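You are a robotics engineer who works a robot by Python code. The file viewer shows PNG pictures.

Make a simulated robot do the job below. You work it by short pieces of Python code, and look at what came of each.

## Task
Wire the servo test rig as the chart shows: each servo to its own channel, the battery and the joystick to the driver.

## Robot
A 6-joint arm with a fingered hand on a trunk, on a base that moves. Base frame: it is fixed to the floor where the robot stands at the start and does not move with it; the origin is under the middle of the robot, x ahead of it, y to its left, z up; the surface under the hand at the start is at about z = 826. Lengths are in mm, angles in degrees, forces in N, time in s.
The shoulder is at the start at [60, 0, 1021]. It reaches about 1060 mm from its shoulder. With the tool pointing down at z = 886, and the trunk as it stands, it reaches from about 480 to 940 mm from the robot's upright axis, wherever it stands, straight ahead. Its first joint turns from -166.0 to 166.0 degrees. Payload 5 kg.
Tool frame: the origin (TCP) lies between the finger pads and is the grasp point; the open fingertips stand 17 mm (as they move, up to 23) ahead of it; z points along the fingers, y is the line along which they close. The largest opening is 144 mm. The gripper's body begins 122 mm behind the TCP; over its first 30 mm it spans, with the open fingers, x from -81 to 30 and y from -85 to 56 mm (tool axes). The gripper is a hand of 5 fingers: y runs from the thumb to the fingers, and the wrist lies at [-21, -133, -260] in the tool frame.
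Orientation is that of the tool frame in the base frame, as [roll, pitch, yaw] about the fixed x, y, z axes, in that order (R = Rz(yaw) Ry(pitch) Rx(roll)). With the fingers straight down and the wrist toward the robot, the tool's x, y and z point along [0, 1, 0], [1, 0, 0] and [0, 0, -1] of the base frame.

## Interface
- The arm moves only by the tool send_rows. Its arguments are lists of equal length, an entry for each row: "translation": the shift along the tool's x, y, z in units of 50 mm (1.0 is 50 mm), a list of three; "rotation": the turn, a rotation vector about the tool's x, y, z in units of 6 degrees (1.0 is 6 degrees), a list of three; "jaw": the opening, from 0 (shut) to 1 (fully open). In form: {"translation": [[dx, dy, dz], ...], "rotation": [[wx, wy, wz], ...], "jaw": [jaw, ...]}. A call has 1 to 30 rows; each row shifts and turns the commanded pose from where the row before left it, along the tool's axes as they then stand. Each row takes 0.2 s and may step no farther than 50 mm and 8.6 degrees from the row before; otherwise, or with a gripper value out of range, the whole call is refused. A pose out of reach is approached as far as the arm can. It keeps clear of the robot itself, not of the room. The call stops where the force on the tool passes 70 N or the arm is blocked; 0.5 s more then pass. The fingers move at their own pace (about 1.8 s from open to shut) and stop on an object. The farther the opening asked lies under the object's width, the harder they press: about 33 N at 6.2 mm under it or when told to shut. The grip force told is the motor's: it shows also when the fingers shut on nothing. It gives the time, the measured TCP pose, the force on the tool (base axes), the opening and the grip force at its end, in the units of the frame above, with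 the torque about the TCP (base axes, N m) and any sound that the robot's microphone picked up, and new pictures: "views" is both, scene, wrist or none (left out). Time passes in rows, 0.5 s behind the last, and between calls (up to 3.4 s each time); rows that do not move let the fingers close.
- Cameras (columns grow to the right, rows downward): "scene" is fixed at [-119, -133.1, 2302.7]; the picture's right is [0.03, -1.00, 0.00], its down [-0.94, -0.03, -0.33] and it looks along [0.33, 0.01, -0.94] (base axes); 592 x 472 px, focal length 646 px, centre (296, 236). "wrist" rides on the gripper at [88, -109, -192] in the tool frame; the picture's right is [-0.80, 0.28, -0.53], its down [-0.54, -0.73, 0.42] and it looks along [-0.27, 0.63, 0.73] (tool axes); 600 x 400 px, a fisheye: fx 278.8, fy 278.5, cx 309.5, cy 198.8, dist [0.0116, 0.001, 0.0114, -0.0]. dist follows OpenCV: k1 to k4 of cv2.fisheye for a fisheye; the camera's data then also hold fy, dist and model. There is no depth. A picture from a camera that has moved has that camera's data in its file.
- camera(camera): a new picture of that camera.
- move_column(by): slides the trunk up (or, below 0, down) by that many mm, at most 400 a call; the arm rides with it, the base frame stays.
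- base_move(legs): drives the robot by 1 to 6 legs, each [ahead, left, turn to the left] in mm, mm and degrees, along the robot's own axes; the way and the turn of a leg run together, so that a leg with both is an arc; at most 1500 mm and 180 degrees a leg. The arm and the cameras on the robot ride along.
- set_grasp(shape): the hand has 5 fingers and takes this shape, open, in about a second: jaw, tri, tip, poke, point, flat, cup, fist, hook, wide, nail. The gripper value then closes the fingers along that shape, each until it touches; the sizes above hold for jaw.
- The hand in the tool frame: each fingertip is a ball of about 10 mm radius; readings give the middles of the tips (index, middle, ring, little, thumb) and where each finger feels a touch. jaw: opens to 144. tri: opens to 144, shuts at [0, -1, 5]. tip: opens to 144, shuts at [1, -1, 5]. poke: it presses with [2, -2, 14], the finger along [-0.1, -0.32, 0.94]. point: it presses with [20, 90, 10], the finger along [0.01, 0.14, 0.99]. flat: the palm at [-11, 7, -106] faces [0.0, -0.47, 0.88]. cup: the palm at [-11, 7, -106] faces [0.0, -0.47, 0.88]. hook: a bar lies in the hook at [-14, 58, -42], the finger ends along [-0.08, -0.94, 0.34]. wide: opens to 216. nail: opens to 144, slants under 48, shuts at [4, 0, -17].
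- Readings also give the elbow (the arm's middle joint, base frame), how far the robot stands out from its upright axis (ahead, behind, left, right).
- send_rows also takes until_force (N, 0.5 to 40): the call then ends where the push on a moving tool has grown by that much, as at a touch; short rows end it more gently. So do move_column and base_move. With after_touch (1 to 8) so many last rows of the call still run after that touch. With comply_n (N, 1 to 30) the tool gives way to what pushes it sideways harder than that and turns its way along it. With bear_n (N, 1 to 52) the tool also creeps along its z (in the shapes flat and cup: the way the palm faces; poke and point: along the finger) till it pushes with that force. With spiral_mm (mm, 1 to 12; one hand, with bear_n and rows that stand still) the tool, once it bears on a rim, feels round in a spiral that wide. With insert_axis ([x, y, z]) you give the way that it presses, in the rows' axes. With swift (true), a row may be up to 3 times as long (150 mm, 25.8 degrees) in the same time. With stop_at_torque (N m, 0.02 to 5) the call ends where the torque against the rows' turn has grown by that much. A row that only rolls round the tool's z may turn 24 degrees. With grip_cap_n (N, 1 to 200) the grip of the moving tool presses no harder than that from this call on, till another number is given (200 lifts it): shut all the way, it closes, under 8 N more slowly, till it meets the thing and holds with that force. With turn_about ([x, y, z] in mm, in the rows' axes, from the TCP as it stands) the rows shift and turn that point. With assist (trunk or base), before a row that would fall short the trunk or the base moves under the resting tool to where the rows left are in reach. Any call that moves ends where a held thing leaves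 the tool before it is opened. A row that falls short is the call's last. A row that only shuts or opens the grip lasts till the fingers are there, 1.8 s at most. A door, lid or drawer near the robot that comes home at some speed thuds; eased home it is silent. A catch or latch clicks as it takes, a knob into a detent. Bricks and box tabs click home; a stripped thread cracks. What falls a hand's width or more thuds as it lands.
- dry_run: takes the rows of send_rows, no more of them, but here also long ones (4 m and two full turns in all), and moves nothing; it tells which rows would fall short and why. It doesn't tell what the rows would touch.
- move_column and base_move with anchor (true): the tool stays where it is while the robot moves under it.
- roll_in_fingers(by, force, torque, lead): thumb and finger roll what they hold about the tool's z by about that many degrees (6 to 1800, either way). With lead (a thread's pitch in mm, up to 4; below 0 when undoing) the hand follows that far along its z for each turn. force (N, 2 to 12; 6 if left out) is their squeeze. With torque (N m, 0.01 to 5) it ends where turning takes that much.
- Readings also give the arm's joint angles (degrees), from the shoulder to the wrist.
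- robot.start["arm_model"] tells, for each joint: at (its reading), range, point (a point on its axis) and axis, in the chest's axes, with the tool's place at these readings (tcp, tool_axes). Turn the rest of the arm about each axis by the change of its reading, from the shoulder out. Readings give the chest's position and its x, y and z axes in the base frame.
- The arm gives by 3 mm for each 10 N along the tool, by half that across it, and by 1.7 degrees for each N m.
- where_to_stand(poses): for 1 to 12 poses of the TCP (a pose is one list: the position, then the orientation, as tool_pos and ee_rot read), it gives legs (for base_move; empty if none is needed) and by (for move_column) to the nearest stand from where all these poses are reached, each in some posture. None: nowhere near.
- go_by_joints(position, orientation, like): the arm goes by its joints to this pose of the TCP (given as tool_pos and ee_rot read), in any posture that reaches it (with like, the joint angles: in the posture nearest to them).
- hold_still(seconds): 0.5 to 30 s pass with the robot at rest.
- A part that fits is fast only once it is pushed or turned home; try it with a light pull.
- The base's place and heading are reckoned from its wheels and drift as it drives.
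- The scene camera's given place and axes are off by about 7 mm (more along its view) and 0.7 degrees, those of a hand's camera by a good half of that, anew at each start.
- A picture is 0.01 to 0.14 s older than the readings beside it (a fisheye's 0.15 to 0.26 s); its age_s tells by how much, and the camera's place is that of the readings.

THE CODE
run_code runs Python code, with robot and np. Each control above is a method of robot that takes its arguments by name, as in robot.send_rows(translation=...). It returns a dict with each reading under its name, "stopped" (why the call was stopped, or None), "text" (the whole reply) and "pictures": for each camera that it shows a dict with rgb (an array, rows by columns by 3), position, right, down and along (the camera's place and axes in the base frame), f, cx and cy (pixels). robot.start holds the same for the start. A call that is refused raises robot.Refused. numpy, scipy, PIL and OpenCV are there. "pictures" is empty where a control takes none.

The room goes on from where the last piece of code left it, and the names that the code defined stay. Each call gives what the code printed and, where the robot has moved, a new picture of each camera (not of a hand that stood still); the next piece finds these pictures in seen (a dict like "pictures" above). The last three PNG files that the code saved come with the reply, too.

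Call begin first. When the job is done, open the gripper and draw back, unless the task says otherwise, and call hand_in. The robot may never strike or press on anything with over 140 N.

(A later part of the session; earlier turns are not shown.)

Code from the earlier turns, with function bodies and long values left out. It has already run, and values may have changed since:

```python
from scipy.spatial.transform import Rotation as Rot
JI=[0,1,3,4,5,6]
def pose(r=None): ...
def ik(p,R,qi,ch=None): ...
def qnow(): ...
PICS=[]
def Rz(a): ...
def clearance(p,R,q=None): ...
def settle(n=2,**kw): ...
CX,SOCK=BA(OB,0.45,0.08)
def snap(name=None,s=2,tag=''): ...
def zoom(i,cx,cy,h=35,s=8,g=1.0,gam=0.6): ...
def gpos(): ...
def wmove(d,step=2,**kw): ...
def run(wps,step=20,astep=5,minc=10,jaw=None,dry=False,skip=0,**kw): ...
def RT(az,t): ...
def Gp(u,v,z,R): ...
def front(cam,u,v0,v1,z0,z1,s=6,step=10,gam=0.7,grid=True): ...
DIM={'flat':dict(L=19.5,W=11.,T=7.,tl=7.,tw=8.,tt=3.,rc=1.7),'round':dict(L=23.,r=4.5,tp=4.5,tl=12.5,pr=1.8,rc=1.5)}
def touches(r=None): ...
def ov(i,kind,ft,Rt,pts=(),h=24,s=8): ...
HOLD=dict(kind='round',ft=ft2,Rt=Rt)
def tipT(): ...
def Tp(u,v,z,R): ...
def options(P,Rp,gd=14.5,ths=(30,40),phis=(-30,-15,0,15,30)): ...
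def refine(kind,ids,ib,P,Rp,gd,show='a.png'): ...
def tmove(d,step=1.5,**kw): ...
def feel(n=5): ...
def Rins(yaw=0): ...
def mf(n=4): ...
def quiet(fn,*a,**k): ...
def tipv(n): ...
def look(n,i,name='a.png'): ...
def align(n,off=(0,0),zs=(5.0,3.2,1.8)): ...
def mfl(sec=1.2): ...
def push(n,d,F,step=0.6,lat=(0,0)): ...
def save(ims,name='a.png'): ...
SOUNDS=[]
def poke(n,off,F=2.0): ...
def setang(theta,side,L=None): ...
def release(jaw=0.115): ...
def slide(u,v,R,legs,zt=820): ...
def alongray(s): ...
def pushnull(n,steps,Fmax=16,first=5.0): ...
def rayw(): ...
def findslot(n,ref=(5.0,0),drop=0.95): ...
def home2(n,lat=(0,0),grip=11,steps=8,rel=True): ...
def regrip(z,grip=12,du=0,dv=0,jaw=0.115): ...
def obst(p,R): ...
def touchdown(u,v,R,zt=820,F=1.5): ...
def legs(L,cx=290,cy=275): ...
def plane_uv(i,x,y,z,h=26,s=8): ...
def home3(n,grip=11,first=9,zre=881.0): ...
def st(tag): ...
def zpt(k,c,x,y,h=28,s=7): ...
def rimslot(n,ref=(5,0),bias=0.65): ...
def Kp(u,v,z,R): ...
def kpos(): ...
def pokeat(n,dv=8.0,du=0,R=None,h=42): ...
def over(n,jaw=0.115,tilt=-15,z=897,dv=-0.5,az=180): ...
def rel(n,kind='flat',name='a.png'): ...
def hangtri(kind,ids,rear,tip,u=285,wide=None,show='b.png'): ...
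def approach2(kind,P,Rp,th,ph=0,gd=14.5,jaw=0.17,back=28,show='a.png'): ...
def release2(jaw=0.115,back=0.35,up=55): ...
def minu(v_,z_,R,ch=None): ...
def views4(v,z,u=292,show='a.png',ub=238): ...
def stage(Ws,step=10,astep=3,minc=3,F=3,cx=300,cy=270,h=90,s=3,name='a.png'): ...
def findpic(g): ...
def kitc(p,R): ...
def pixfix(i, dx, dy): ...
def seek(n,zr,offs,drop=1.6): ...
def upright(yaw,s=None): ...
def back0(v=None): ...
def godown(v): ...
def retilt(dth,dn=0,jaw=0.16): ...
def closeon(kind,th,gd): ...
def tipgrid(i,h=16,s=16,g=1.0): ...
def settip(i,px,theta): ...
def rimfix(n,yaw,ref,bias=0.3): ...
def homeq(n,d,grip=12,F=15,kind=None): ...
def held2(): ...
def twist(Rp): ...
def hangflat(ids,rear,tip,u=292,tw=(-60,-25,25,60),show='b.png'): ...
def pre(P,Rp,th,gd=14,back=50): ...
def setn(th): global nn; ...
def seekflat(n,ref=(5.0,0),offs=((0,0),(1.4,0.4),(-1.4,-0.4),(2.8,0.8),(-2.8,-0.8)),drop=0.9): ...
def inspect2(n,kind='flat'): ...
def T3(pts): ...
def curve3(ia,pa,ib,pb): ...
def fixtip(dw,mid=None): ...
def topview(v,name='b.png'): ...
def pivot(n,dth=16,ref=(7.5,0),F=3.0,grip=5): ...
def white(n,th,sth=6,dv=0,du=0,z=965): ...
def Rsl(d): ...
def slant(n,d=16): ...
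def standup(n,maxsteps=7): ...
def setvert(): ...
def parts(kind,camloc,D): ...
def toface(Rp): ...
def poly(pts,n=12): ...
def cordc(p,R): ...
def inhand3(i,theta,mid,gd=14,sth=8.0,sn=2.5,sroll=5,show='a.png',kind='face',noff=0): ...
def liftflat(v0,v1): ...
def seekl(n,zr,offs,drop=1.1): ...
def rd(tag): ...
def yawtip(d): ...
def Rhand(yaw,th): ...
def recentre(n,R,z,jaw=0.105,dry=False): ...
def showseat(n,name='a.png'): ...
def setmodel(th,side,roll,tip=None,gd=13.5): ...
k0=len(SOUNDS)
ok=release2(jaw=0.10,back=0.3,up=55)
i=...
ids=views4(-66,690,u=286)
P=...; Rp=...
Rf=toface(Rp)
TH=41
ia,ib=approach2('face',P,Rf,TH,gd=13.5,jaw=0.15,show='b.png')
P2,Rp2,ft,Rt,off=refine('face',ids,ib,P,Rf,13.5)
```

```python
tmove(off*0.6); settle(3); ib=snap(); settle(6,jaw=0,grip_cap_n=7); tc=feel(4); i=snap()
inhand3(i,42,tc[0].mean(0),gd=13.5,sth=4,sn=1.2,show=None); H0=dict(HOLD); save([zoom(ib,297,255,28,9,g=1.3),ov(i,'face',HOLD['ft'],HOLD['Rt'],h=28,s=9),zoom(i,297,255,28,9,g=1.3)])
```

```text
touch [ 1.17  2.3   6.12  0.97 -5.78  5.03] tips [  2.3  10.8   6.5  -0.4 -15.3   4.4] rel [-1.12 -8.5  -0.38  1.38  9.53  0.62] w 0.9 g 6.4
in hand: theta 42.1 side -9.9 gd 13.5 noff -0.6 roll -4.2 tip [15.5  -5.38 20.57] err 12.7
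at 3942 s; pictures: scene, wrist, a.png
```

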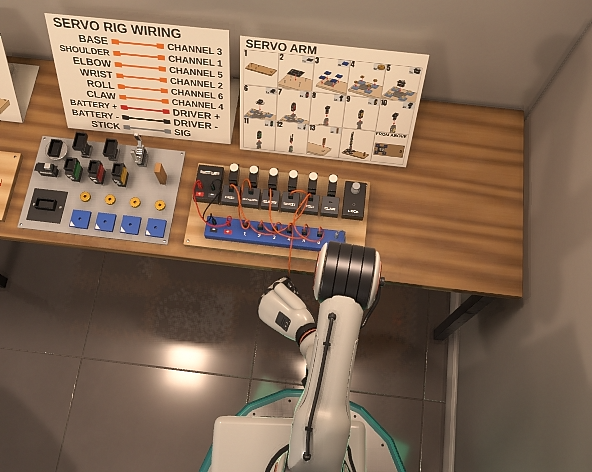

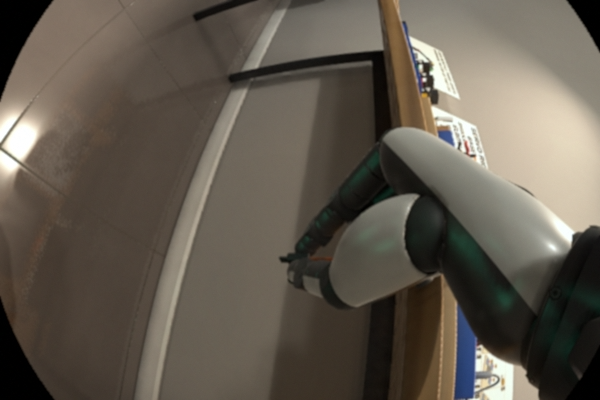

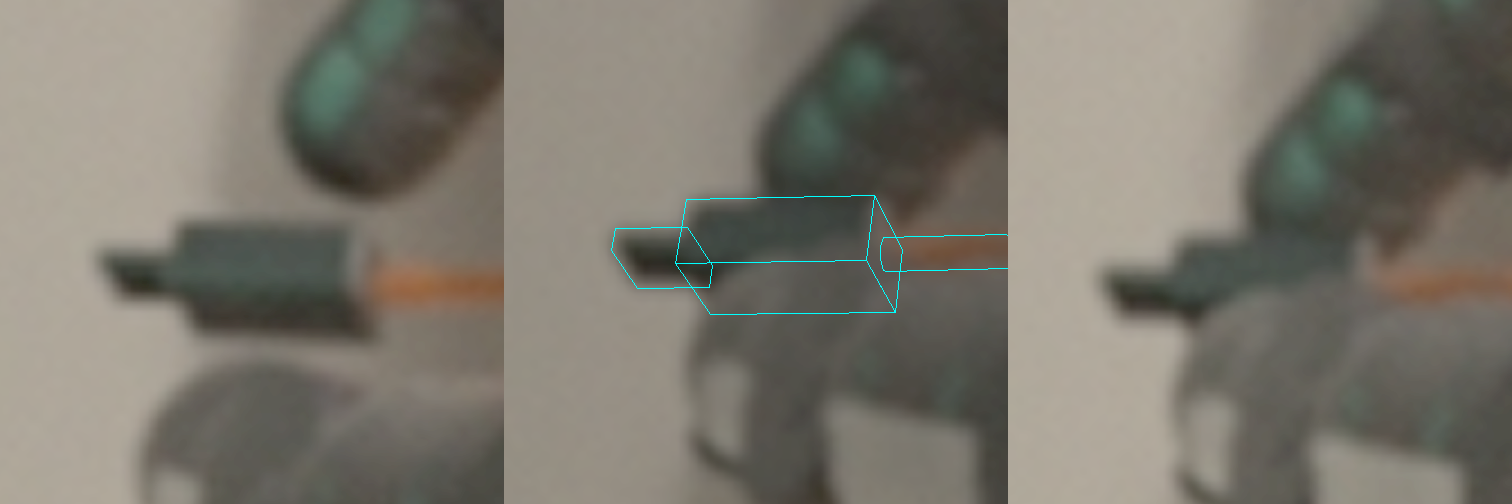

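```python
k0=len(SOUNDS); g=gpos(); R=pose()[1]
ok=stage([[Gp(g[0]-28,g[1],g[2]+2,R),Gp(255,-55,750,RT(180,-42))],[Gp(255,-20,800,RT(180,-33)),Gp(262,10,860,RT(180,-27))],[Gp(286,25,915,RT(180,-29)),Gp(325,25,960,RT(180,-35))]],name='b.png',h=140,s=2,cx=300,cy=260)
ii=list(range(len(PICS)-3,len(PICS))); save([zoom(j,297,260,24,9,g=1.2) for j in ii],'a.png'); print(SOUNDS[k0:])
```

```text
[254. -56. 751.] [ 0.4  0.  -1.1] None
[262.   9. 859.] [ 0.2 -0.4  0.1] None
[325.  26. 960.] [-0.8 -0.8 -0.8] None
[]
at 3957 s; pictures: scene, wrist, b.png, a.png
```

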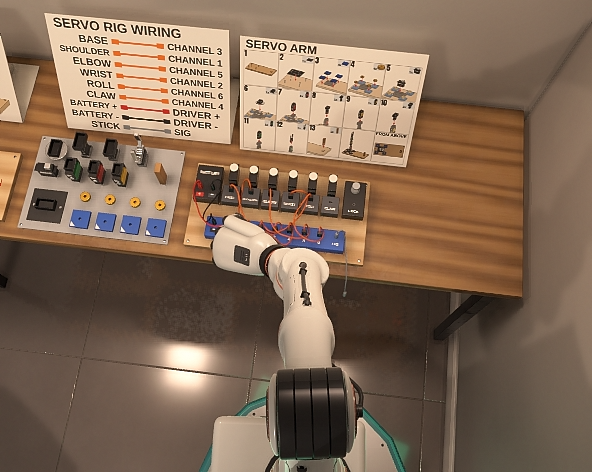

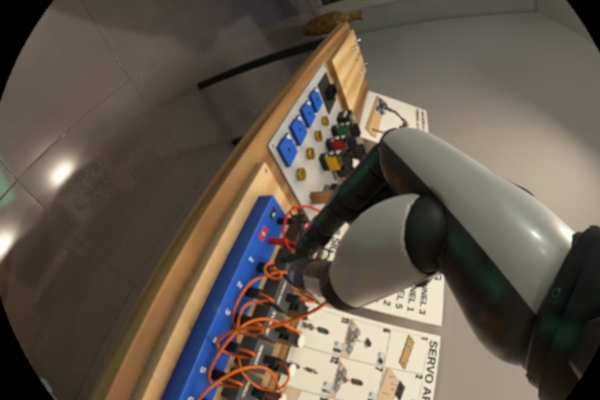

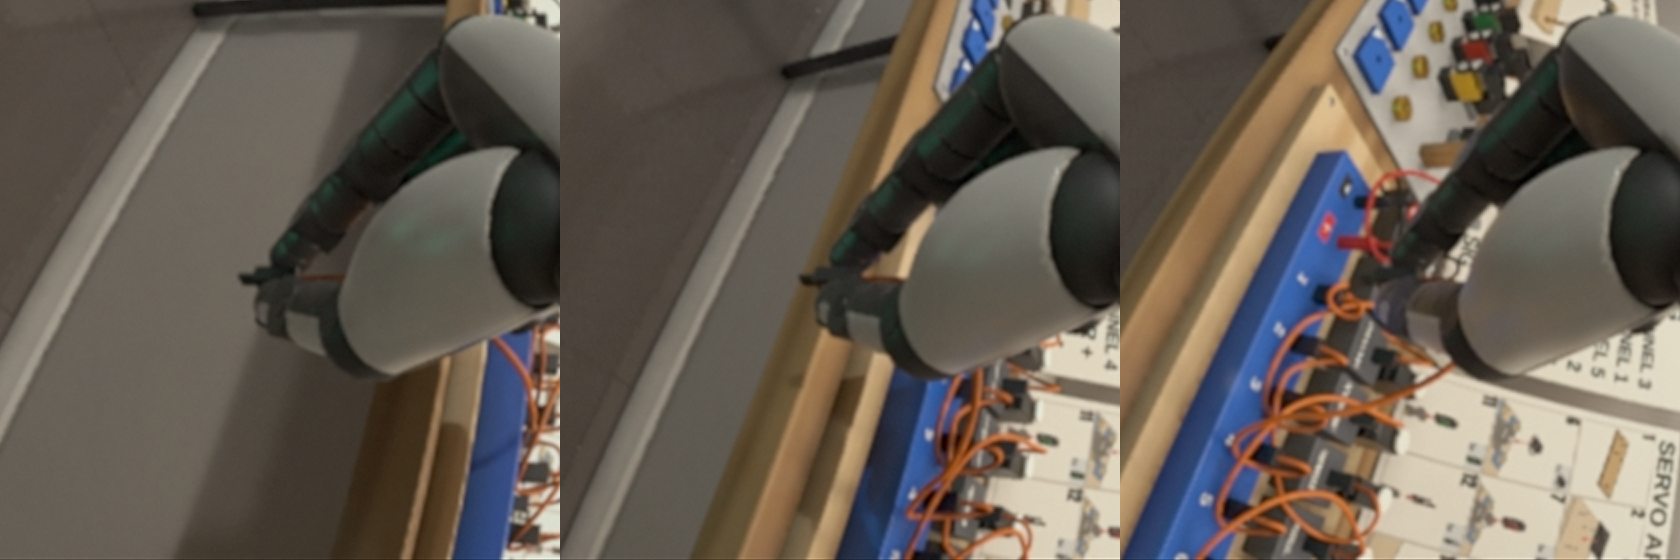

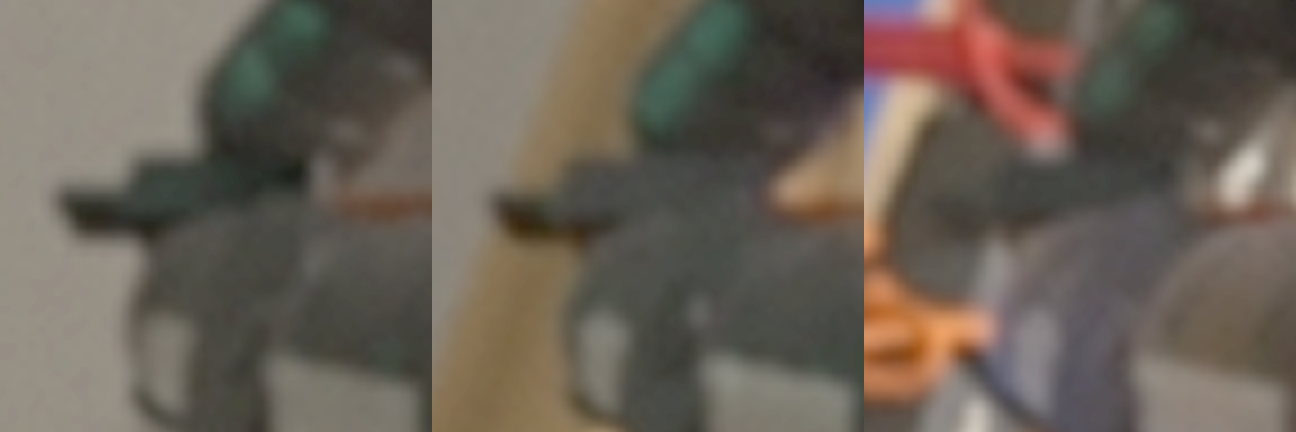

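```python
n='CLAW'; s_=SOCK[n]; R=Rins(-90)
Ws=[[Gp(385,10,978,RT(180,-48)),Gp(420,-25,978,Rz(-20)@RT(180,-53))],[Gp(445,-70,972,Rz(-45)@RT(180,-54)),Gp(455,-105,965,Rz(-68)@RT(180,-53))],[Tp(s_[0]-4,s_[1],s_[2]+55,R)]]
run(sum(Ws,[])+[Tp(s_[0],s_[1],s_[2]+3,R)],dry=True)
ok=stage(Ws,name='b.png',h=140,s=2,cx=290,cy=270,minc=0,F=2.5)
ii=list(range(len(PICS)-3,len(PICS))); save([zoom(j,297,260,24,9,g=1.2) for j in ii],'a.png'); print(SOUNDS[k0:]); tc=feel(3); print(mfl(1))
```

```text
30 E 0.0 dq 9.0 {'table': (56, 1, 29), 'rwall': (425, 21, 3), 'bwall': (294, 10, 29), 'chart': (129, 2, 29), 'rig': (1, 1, 29), 'kit': (136, 19, 29)}
[[ -4.  10. 137. -69. -37.   5.]
 [ -3.  14. 137. -40. -42. -25.]
 [-10.  17. 137.   5. -40. -52.]
 [-16.  22. 130.  47. -44. -73.]
 [-20.  29. 118.  86. -52. -88.]
 [-17.  35. 110. 101. -60. -76.]] [-17.  43. 106. 100. -61. -68.]
[420. -25. 978.] [-0.5  0.2 -0.7] None
[ 455. -106.  965.] [-0.2 -0.  -0.4] None
[ 472. -146.  941.] [-0.3 -0.6  0.1] None
[]
touch [ 0.97  1.6   5.5   1.23 -5.8   5.2 ] tips [  2.3  10.8   6.5   0.  -13.2   4.1] rel [-1.33 -9.2  -1.    1.23  7.4   1.1 ] w 0.8 g 7.1
[-0.07  0.11 -0.14]
at 3973 s; pictures: scene, wrist, b.png, a.png
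```

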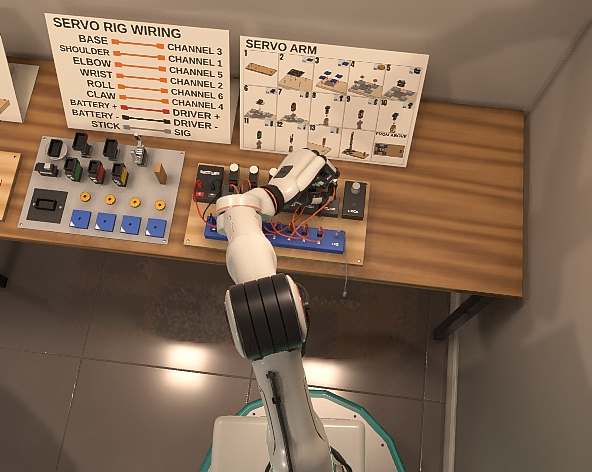

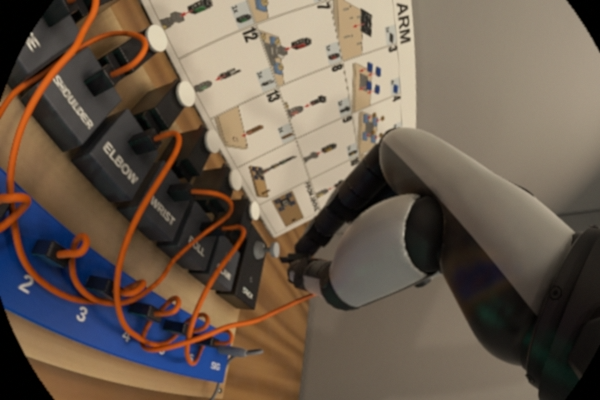

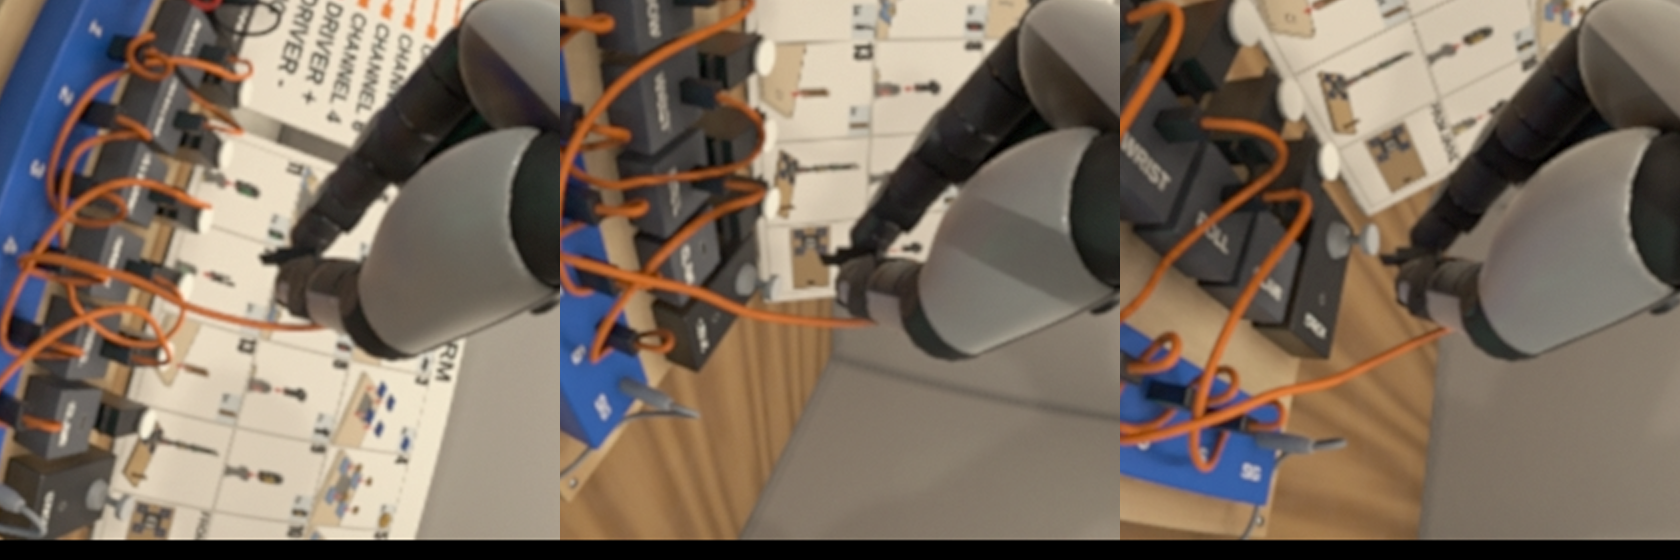

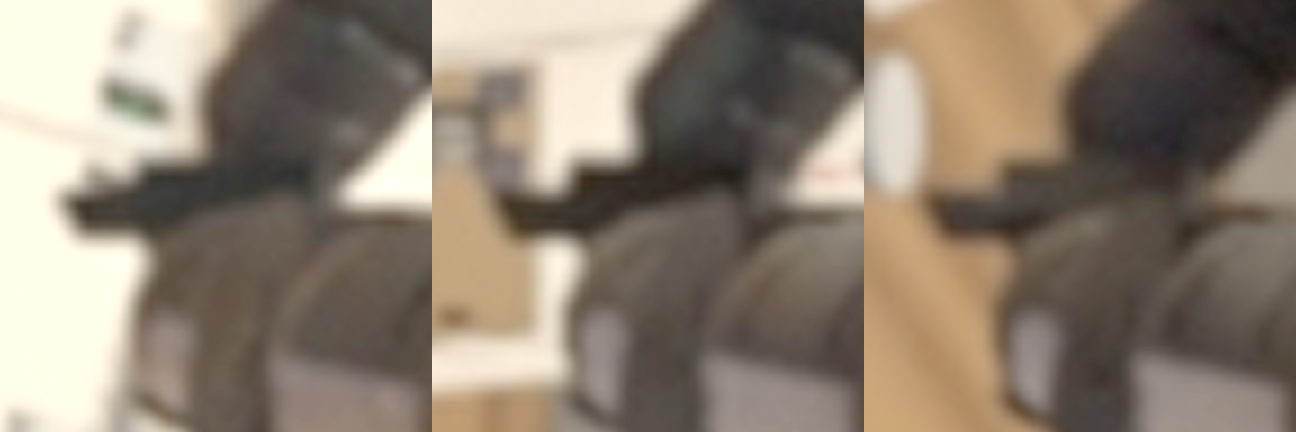

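```python
iw=len(PICS)-1
inhand3(iw,42,tc[0].mean(0),gd=13.5,sth=4,sn=1.0,show='c.png'); H1=dict(HOLD); t1=tipT(); HOLD.update(H0); t0=tipT()
setmodel(42,-9,-4,tip=(t0+t1)/2); R=Rins(-90); print(obst(*Tp(s_[0],s_[1],s_[2]-9,R)))
ok=stage([[Tp(s_[0]-3,s_[1]-2,s_[2]+28,R)],[Tp(s_[0]-4,s_[1]-2,s_[2]+8,R)]],step=6,h=55,s=5,cx=280,cy=255,minc=-20)
if ok: t,i=align(n,(-5,-1),zs=(6,3.5)); t,f,i=poke(n,(-5,-1)); look(n,i,'b.png'); zr=t[2]+0.15*f[2]; print(zr,rayw())
```

```text
in hand: theta 41.7 side -8.5 gd 13.7 noff -0.2 roll 1.5 tip [15.26 -5.3  21.  ] err 26.0
mid [ 1.43 -2.04  5.3 ] roll -4.0
{'knob': (35, 0), 'servos': (-8, 0), 'box': (18, 1), 'board': (26, 1), 'chart': (115, 2)}
[ 474. -149.  913.] [ 0.2  0.3 -0.6] None
[ 472. -148.  894.] [-0.8  1.  -0.1] None
aligned [-4.51 -0.57  3.29] 3
poke (-5, -1) -> [-4.73 -1.29 -0.15] 4 F [-0.31  0.39  0.93] z0 -0.01 
-0.008176197589930767 [ 0.44 -0.82 -0.36]
at 3983 s; pictures: scene, wrist, c.png, a.png, b.png
```

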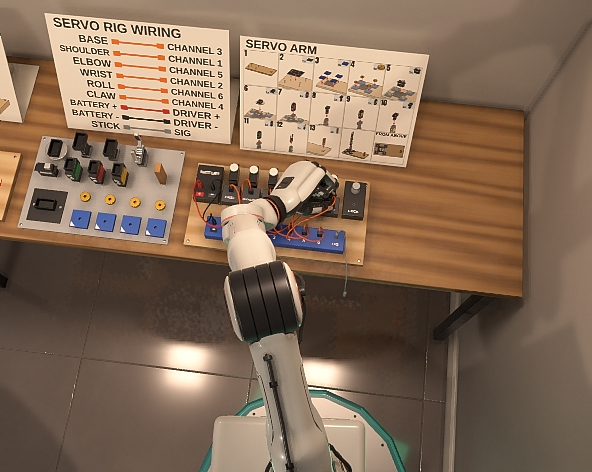

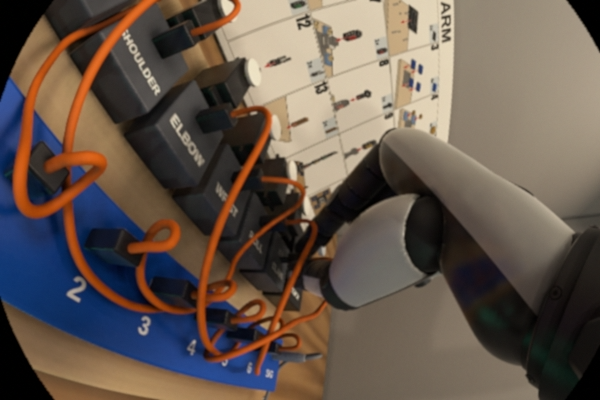

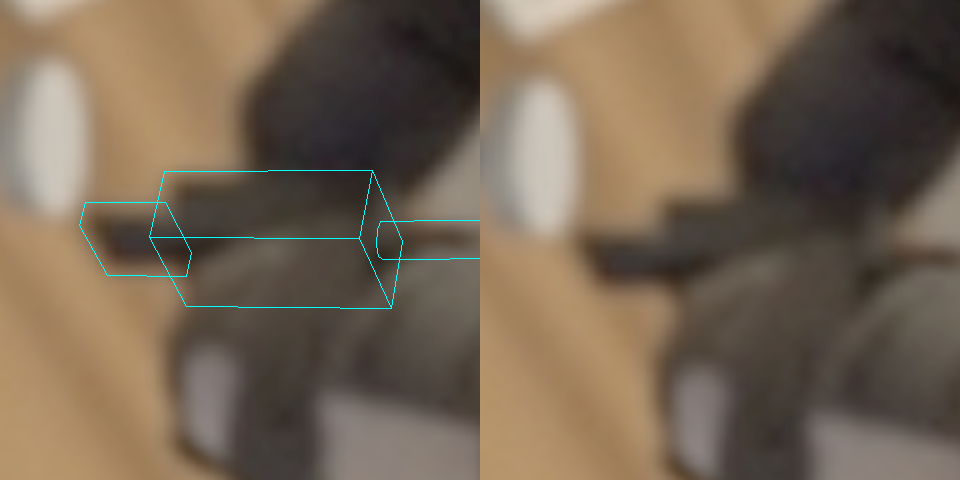

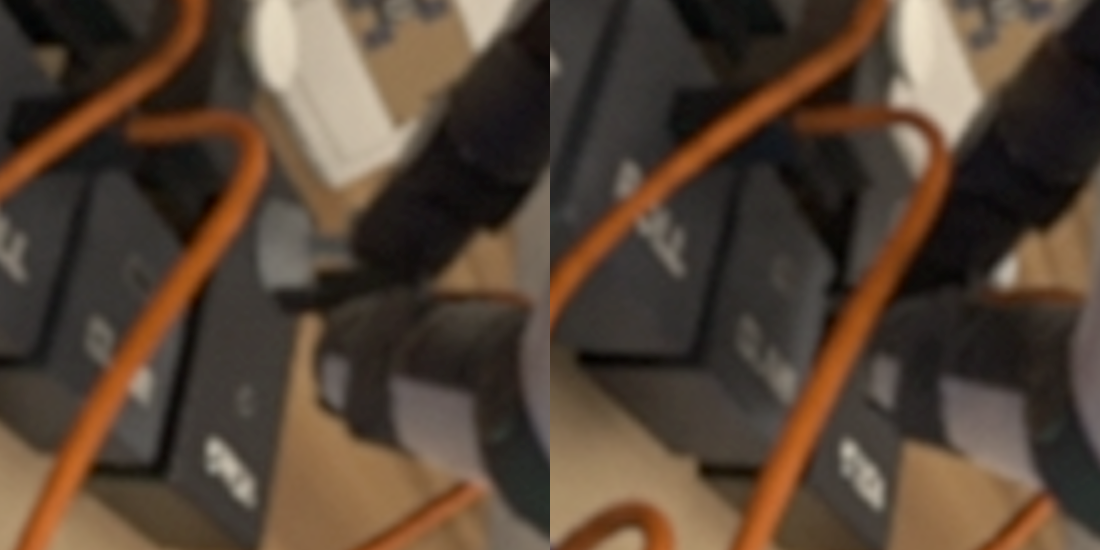

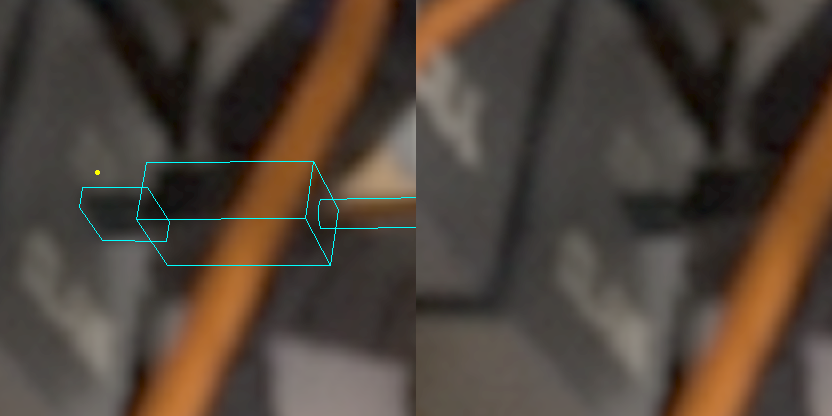

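```python
found=seekl(n,0.0,[(0.2,-0.4),(-0.9,0),(1.2,-0.4)],drop=0.9); print(found)
```

```text
poke (0.2, -0.4) -> [ 0.1   0.1  -1.41] 4 F [-0.28  0.91  1.41] z0 -1.20 
True
at 3989 s; pictures: scene, wrist, a.png
```

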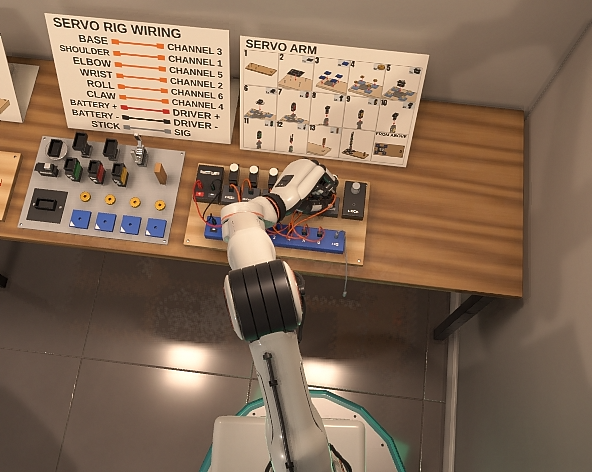

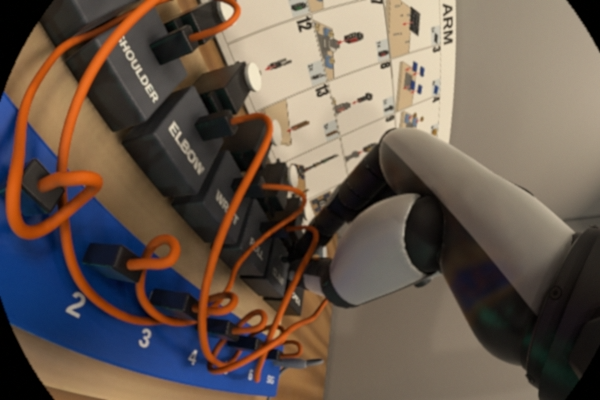

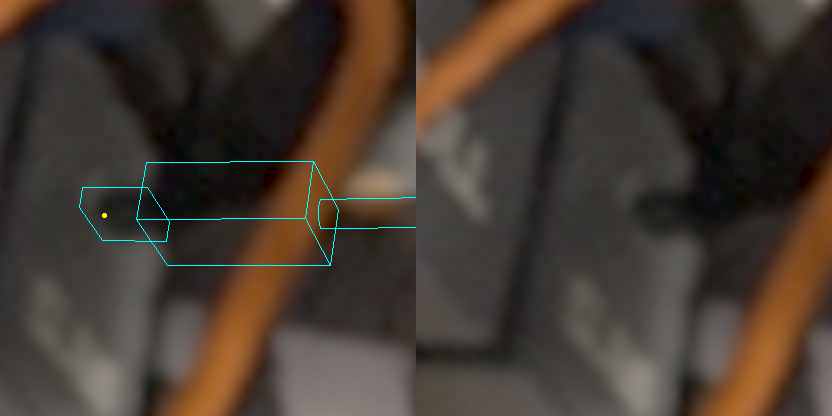

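```python
ia=len(PICS)-1; t,f,i=push(n,2,3,lat=(-0.1,0.6)); settle(2,jaw=0,grip_cap_n=9); t,f,ib=push(n,3.5,6,lat=np.clip(f[:2]*0.5,-.5,.5))
save([zoom(j,292,256,24,10,g=2.2) for j in (ia,i,ib)])
```

```text
push 2 3 -> [ 0.09  0.15 -1.43] 4 F [-0.26  0.47  1.72] stop [0.7, 2.6, 6.4] [1.4, -4.8, 6.5]
push 3.5 6 -> [ 0.92  0.91 -3.78] 2 F [-0.51 -0.06  5.78] free [1.6, 3.0, 4.7] [0.6, -6.0, 4.9]
at 3995 s; pictures: scene, wrist, a.png
```

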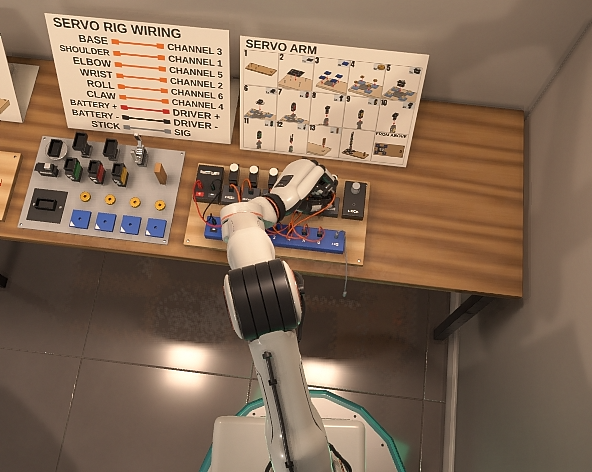

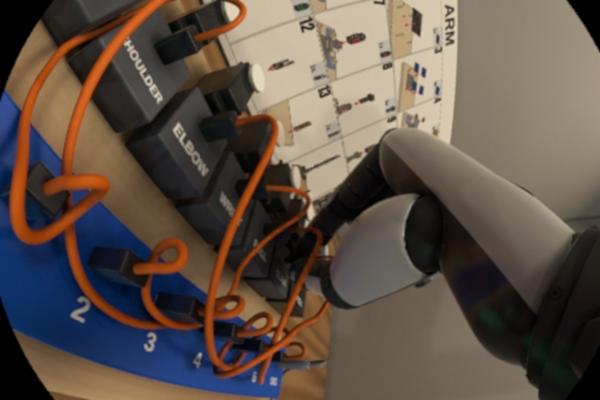

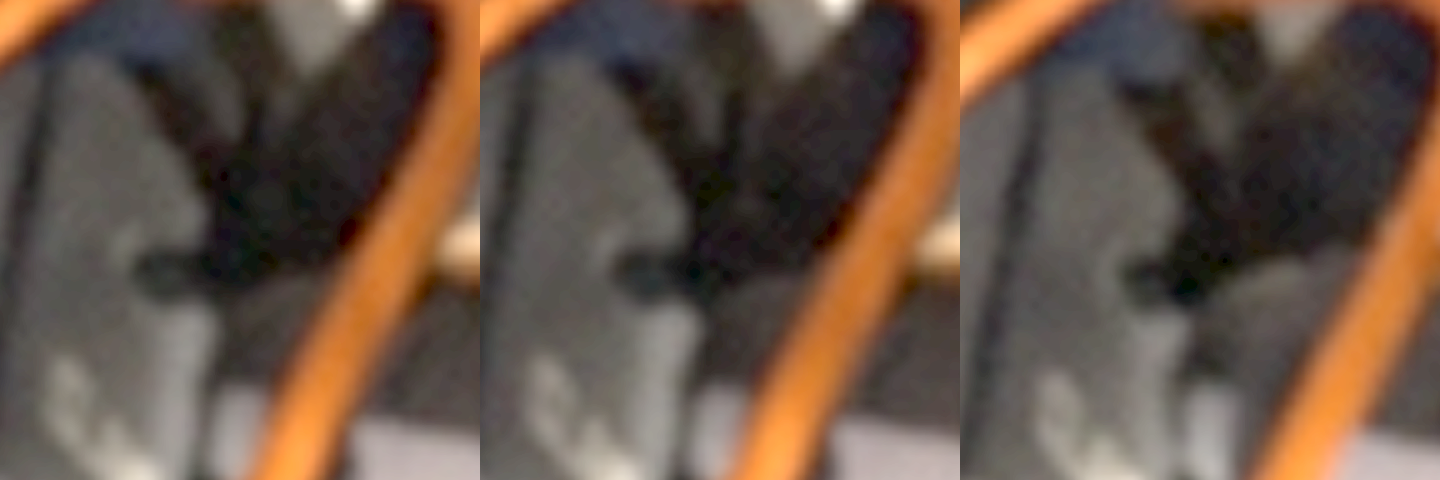

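```python
ia=ib; settle(1,jaw=0,grip_cap_n=11); r=wmove([-0.4,0,-8],step=1.75,until_force=10); f=st('push'); t,i,k=tipv(n); print(t,SOUNDS[k0:])
save([zoom(j,292,256,24,10,g=2.2) for j in (ia,i)])
```

```text
>> heard: snap
push [ 477.64 -144.84  876.77] [-3.35 -0.41 11.77] [0.7, 4.3, 7.4] [0.0, -7.9, 7.7] [(3996.4, 'heard: snap')]
[ 0.88  1.15 -9.58] [(3996.4, 'heard: snap')]
at 3997 s; pictures: scene, wrist, a.png
```

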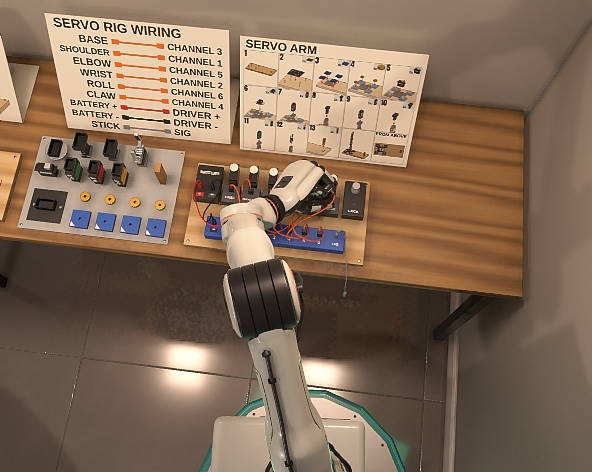

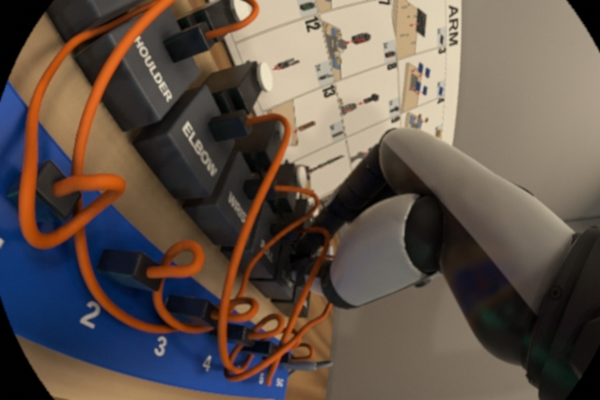

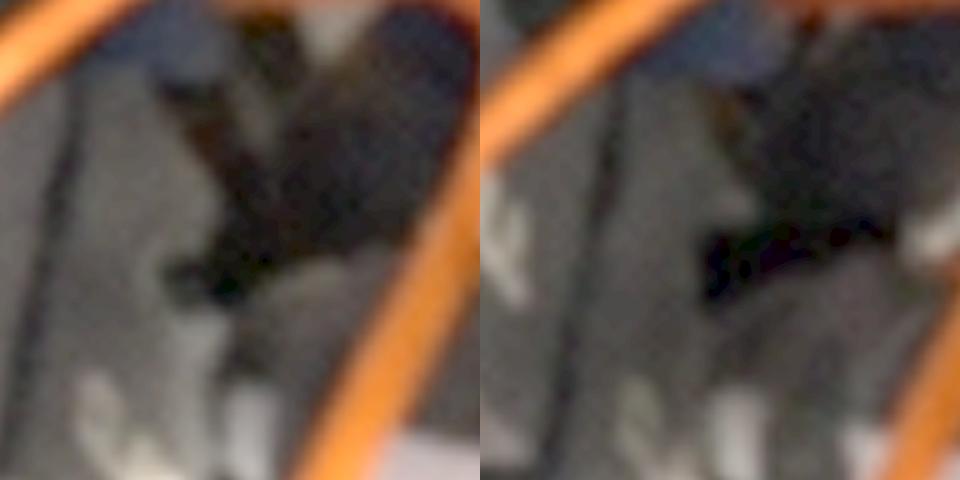

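```python
k0=len(SOUNDS); quiet(wmove,[-1,0,0],step=1)
ok=release2(jaw=0.10,back=0.2,up=55)
if not ok and np.linalg.norm(mf(3))<1.5: ok=release2(jaw=0.10,back=0.2,up=55)
print(ok,gpos(),SOUNDS[k0:],touches()); i=snap(); save([zoom(i,290,270,100,4)],'a.png')
if ok: back0(-140); i=topview(-140,'b.png'); print(SOUNDS[k0:])
print(DIM['jack'])
```

```text
>> stopped in row 3: the held thing left the tool; the commanded pose is now the measured one
release stopped [-0.08 -0.01 -0.01] None
True [ 473.14 -136.3   939.66] [] None
[]
{'L': 23.5, 'r': 4.5, 'tp': 4.5, 'tl': 14.0, 'pr': 1.75, 'rc': 1.5}
at 4020 s; pictures: scene, wrist, a.png, b.png
```

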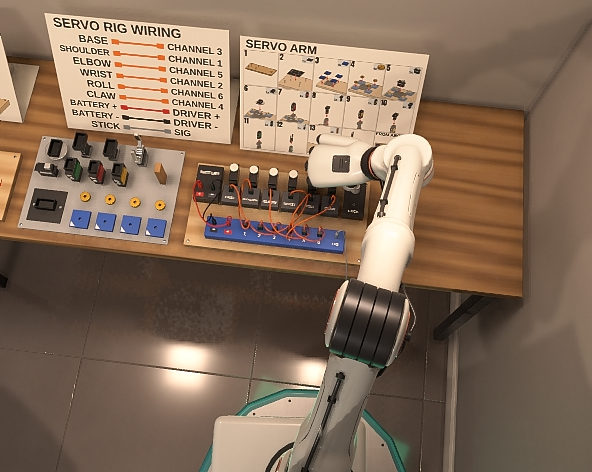

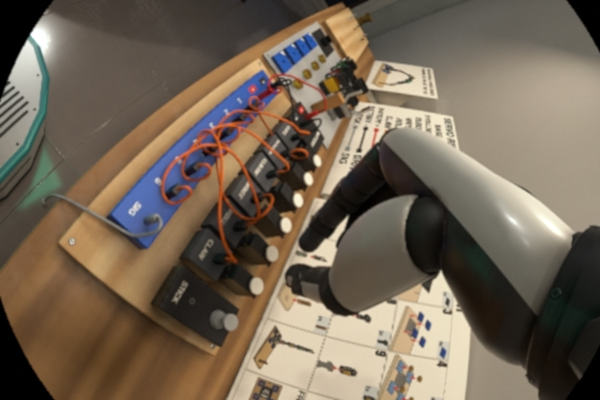

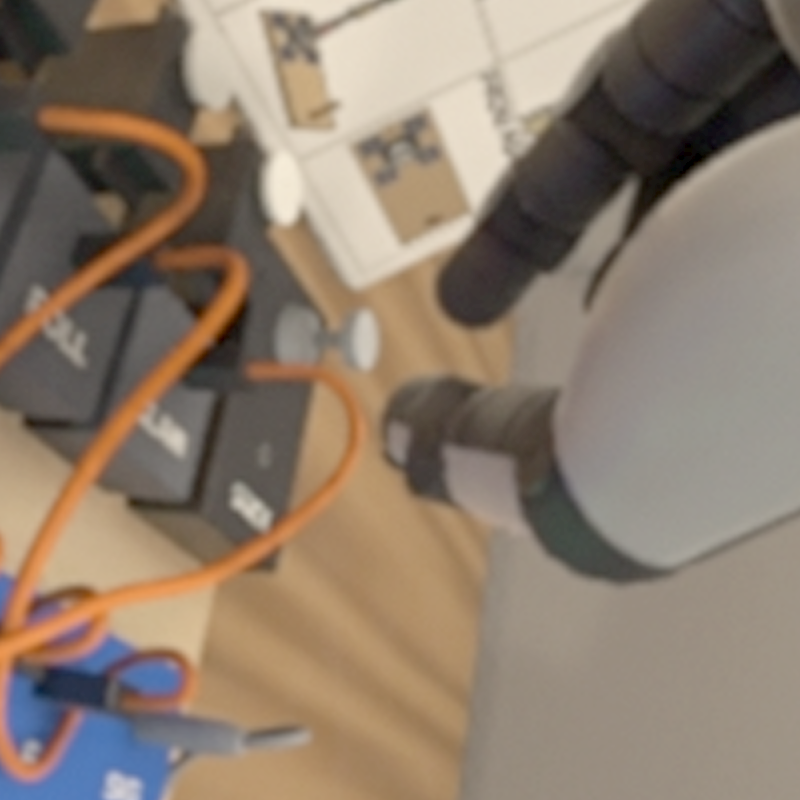

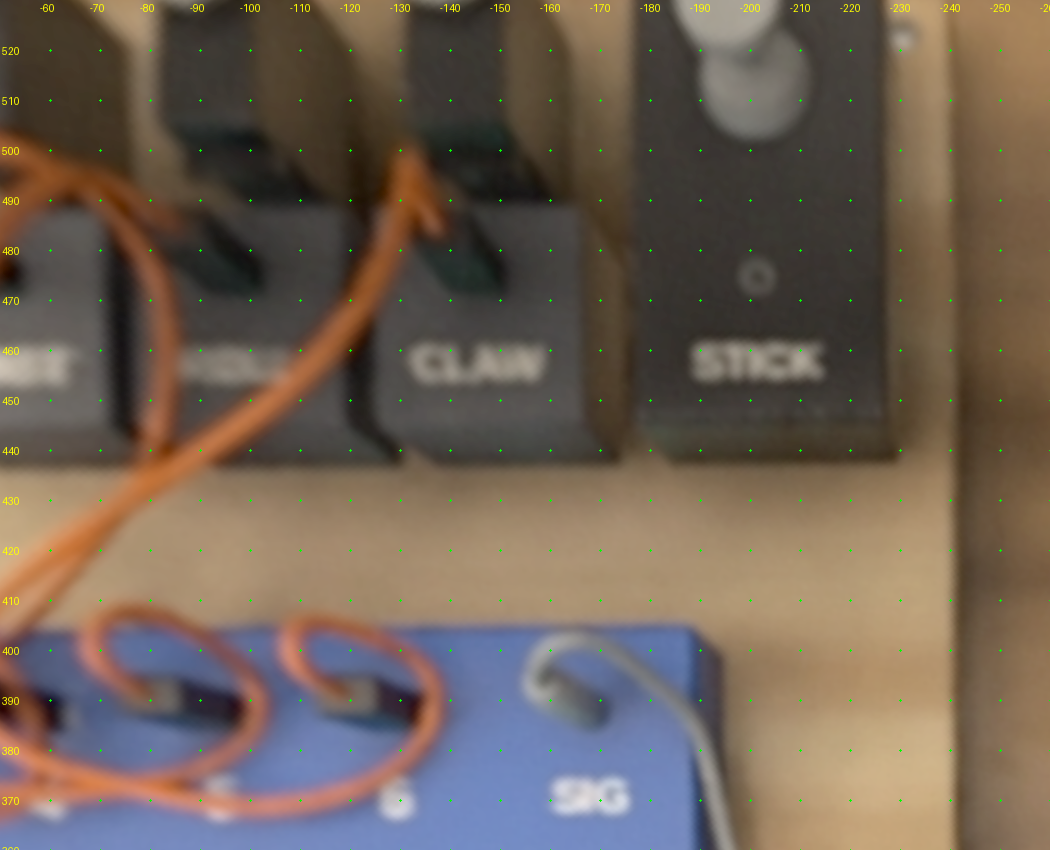

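```python
godown(-135); ids=views4(-208,722,u=286); print(ids)
```

```text
[1167, 1168, 1169]
at 4030 s; pictures: scene, wrist, a.png
```

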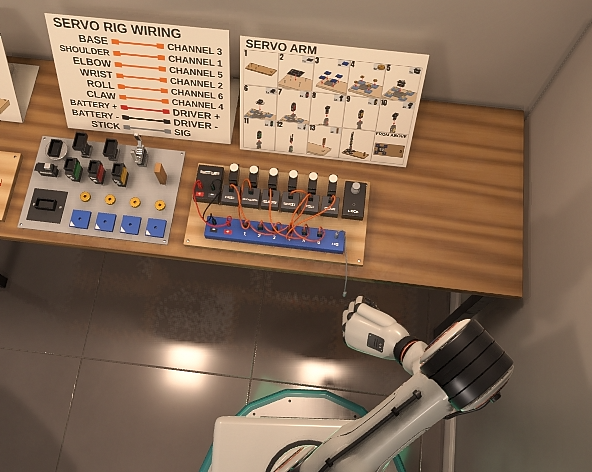

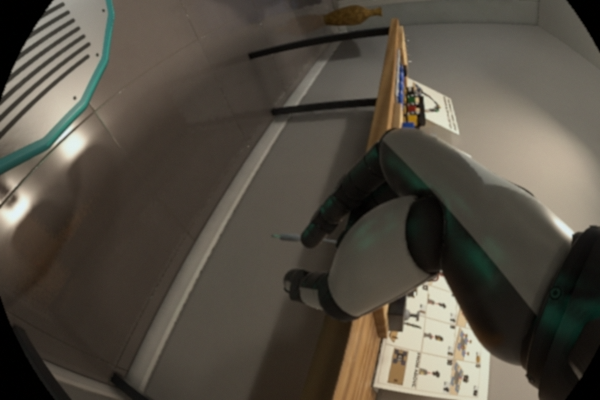

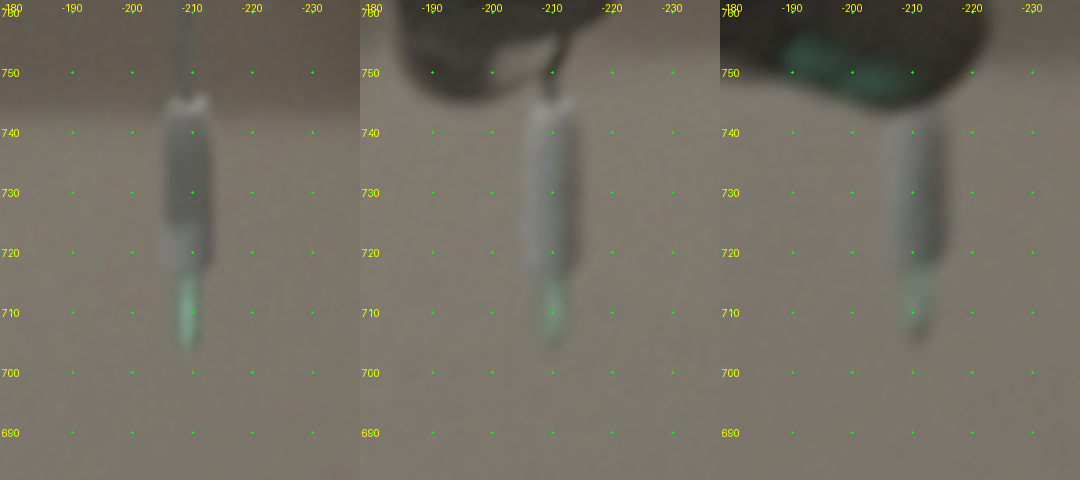

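```python
P,Rp=hangtri('jack',ids,[(-209.2,745),(-210,744.6),(-211,745.5)],[(-209.3,703.8),(-210,703.4),(-211,704.5)],u=286)
options(P,Rp,gd=15,ths=(46,50,54,58),phis=(-30,-15,0,15))
s_=SOCK['STICK']
for yaw in (30,0,-30,-60,-90):
    for th in (50,56):
        R=Rhand(yaw,th); p,R=Gp(s_[0],s_[1],877,R); q,e=ik(p,R,qnow()); print(yaw,th,q[JI].round(),round(e,1),obst(p,R),clearance(p,R,q)['table'],clearance(p,R,q)['rwall'])
```

```text
front [ 288.95 -208.85  715.66] axis [-0.01 -0.   -1.  ] wide [-0.  1. -0.] [0.1, 0.4, 0.3] [0.0, 0.4, 0.4] len 41.5
46 -30 z [ 0.58  0.42 -0.7 ] q [ 40.  61. 107. -97. -78. -20.] e 0 0 (23, 15) (147, 18)
46 -15 z [ 0.67  0.25 -0.7 ] q [ 41.  59. 117. -82. -72. -30.] e 0 0 (26, 15) (174, 18)
46 0 z [ 0.71  0.07 -0.7 ] q [ 40.  58. 126. -62. -71. -39.] e 0 0 (20, 12) (215, 18)
46 15 z [ 0.71 -0.12 -0.7 ] q [ 36.  58. 133. -37. -77. -45.] e 0 0 (10, 12) (245, 21)
50 -30 z [ 0.62  0.44 -0.64] q [ 42.  63. 106. -95. -80. -25.] e 0 0 (29, 15) (141, 18)
50 -15 z [ 0.72  0.26 -0.64] q [ 43.  61. 117. -80. -75. -34.] e 0 0 (32, 15) (171, 18)
50 0 z [ 0.76  0.07 -0.64] q [ 42.  60. 126. -60. -75. -44.] e 0 0 (25, 12) (215, 21)
50 15 z [ 0.75 -0.13 -0.64] q [ 37.  61. 133. -34. -83. -48.] e 0 0 (15, 12) (238, 21)
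54 -30 z [ 0.66  0.46 -0.59] q [ 43.  65. 105. -93. -83. -28.] e 0 0 (32, 5) (135, 18)
54 -15 z [ 0.76  0.27 -0.59] q [ 44.  63. 116. -78. -78. -38.] e 0 0 (37, 13) (168, 18)
54 0 z [ 0.8   0.07 -0.59] q [ 43.  62. 125. -57. -79. -48.] e 0 0 (30, 12) (205, 21)
54 15 z [ 0.8  -0.14 -0.59] q [ 37.  64. 133. -31. -88. -51.] e 0 0 (19, 10) (231, 21)
58 -30 z [ 0.7   0.48 -0.53] q [ 44.  67. 105. -91. -86. -31.] e 0 0 (34, 5) (130, 18)
58 -15 z [ 0.8   0.29 -0.53] q [ 46.  65. 115. -77. -81. -42.] e 0 0 (41, 5) (165, 18)
58 0 z [ 0.84  0.07 -0.53] q [ 44.  65. 125. -56. -83. -51.] e 0 0 (35, 12) (196, 21)
58 15 z [ 0.83 -0.15 -0.53] q [ 38.  67. 132. -29. -93. -54.] e 0 0 (23, 10) (224, 21)
30 50 [ 31.  56.  84. -89. -92.   9.] 0.0 {'knob': (10, 1), 'servos': (30, 0), 'box': (1, 1), 'board': (27, 1), 'chart': (124, 1)} (45, 1) (147, 18)
30 56 [ 32.  57.  85. -85. -95.   2.] 0.0 {'knob': (10, 1), 'servos': (30, 0), 'box': (1, 1), 'board': (27, 1), 'chart': (124, 1)} (45, 1) (138, 18)
0 50 [ 28.  44. 111. -66. -68. -11.] 0.0 {'knob': (19, 1), 'servos': (22, 0), 'box': (1, 1), 'board': (27, 1), 'chart': (132, 1)} (45, 1) (220, 18)
0 56 [ 29.  45. 113. -59. -72. -20.] 0.0 {'knob': (19, 1), 'servos': (22, 0), 'box': (1, 1), 'board': (27, 1), 'chart': (132, 1)} (45, 1) (220, 18)
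-30 50 [ 16.  37. 126. -18. -57. -33.] 0.0 {'knob': (12, 0), 'servos': (11, 2), 'box': (1, 1), 'board': (27, 1), 'chart': (127, 0)} (45, 1) (334, 18)
-30 56 [ 15.  40. 127. -10. -66. -39.] 0.0 {'knob': (13, 0), 'servos': (12, 2), 'box': (1, 1), 'board': (27, 1), 'chart': (127, 0)} (45, 1) (343, 18)
-60 50 [ -2.  38. 124.  39. -55. -52.] 0.0 {'knob': (5, 0), 'servos': (3, 2), 'box': (1, 1), 'board': (27, 1), 'chart': (121, 0)} (45, 1) (416, 1)
-60 56 [ -4.  41. 124.  45. -63. -54.] 0.0 {'knob': (6, 0), 'servos': (1, 2), 'box': (1, 1), 'board': (27, 1), 'chart': (121, 0)} (45, 1) (416, 1)
-90 50 [-12.  45. 107.  93. -62. -72.] 0.0 {'knob': (-4, 2), 'servos': (15, 2), 'box': (1, 1), 'board': (27, 1), 'chart': (114, 2)} (45, 1) (425, 1)
-90 56 [-14.  49. 105.  96. -69. -73.] 0.0 {'knob': (-3, 2), 'servos': (11, 3), 'box': (1, 1), 'board': (27, 1), 'chart': (113, 2)} (45, 1) (425, 1)
at 4030 s; pictures: b.png
```

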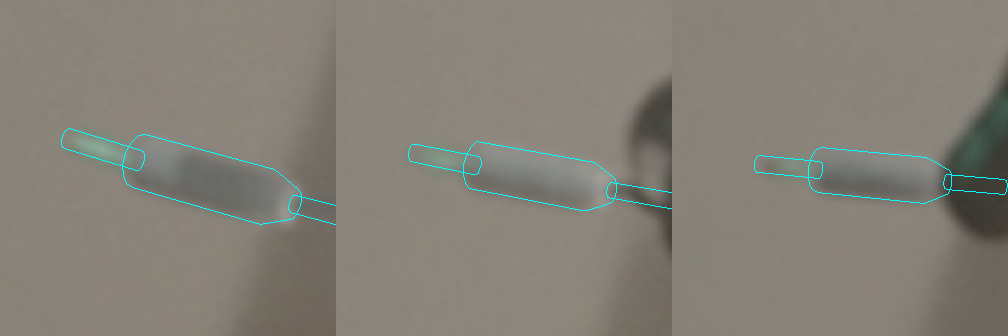

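```python
TH=43; setn(TH); Rj=Rp@Rot.from_euler('z',-15,degrees=True).as_matrix(); options(P,Rj,gd=16.5,ths=(TH,),phis=(0,))
pre(P,Rj,TH,gd=16.5); ia,ib=approach2('jack',P,Rj,TH,gd=16.5,jaw=0.17,show='b.png')
save([front(j,289,-239,-179,690,770) for j in (ia,ib)],'a.png')
```

```text
43 0 z [ 0.64  0.24 -0.73] q [ 40.  57. 117. -84. -70. -26.] e 0 0 (21, 15) (177, 18)
off [ 0.72 -0.52 -0.9 ] None
at 4036 s; pictures: scene, wrist, b.png, a.png
```

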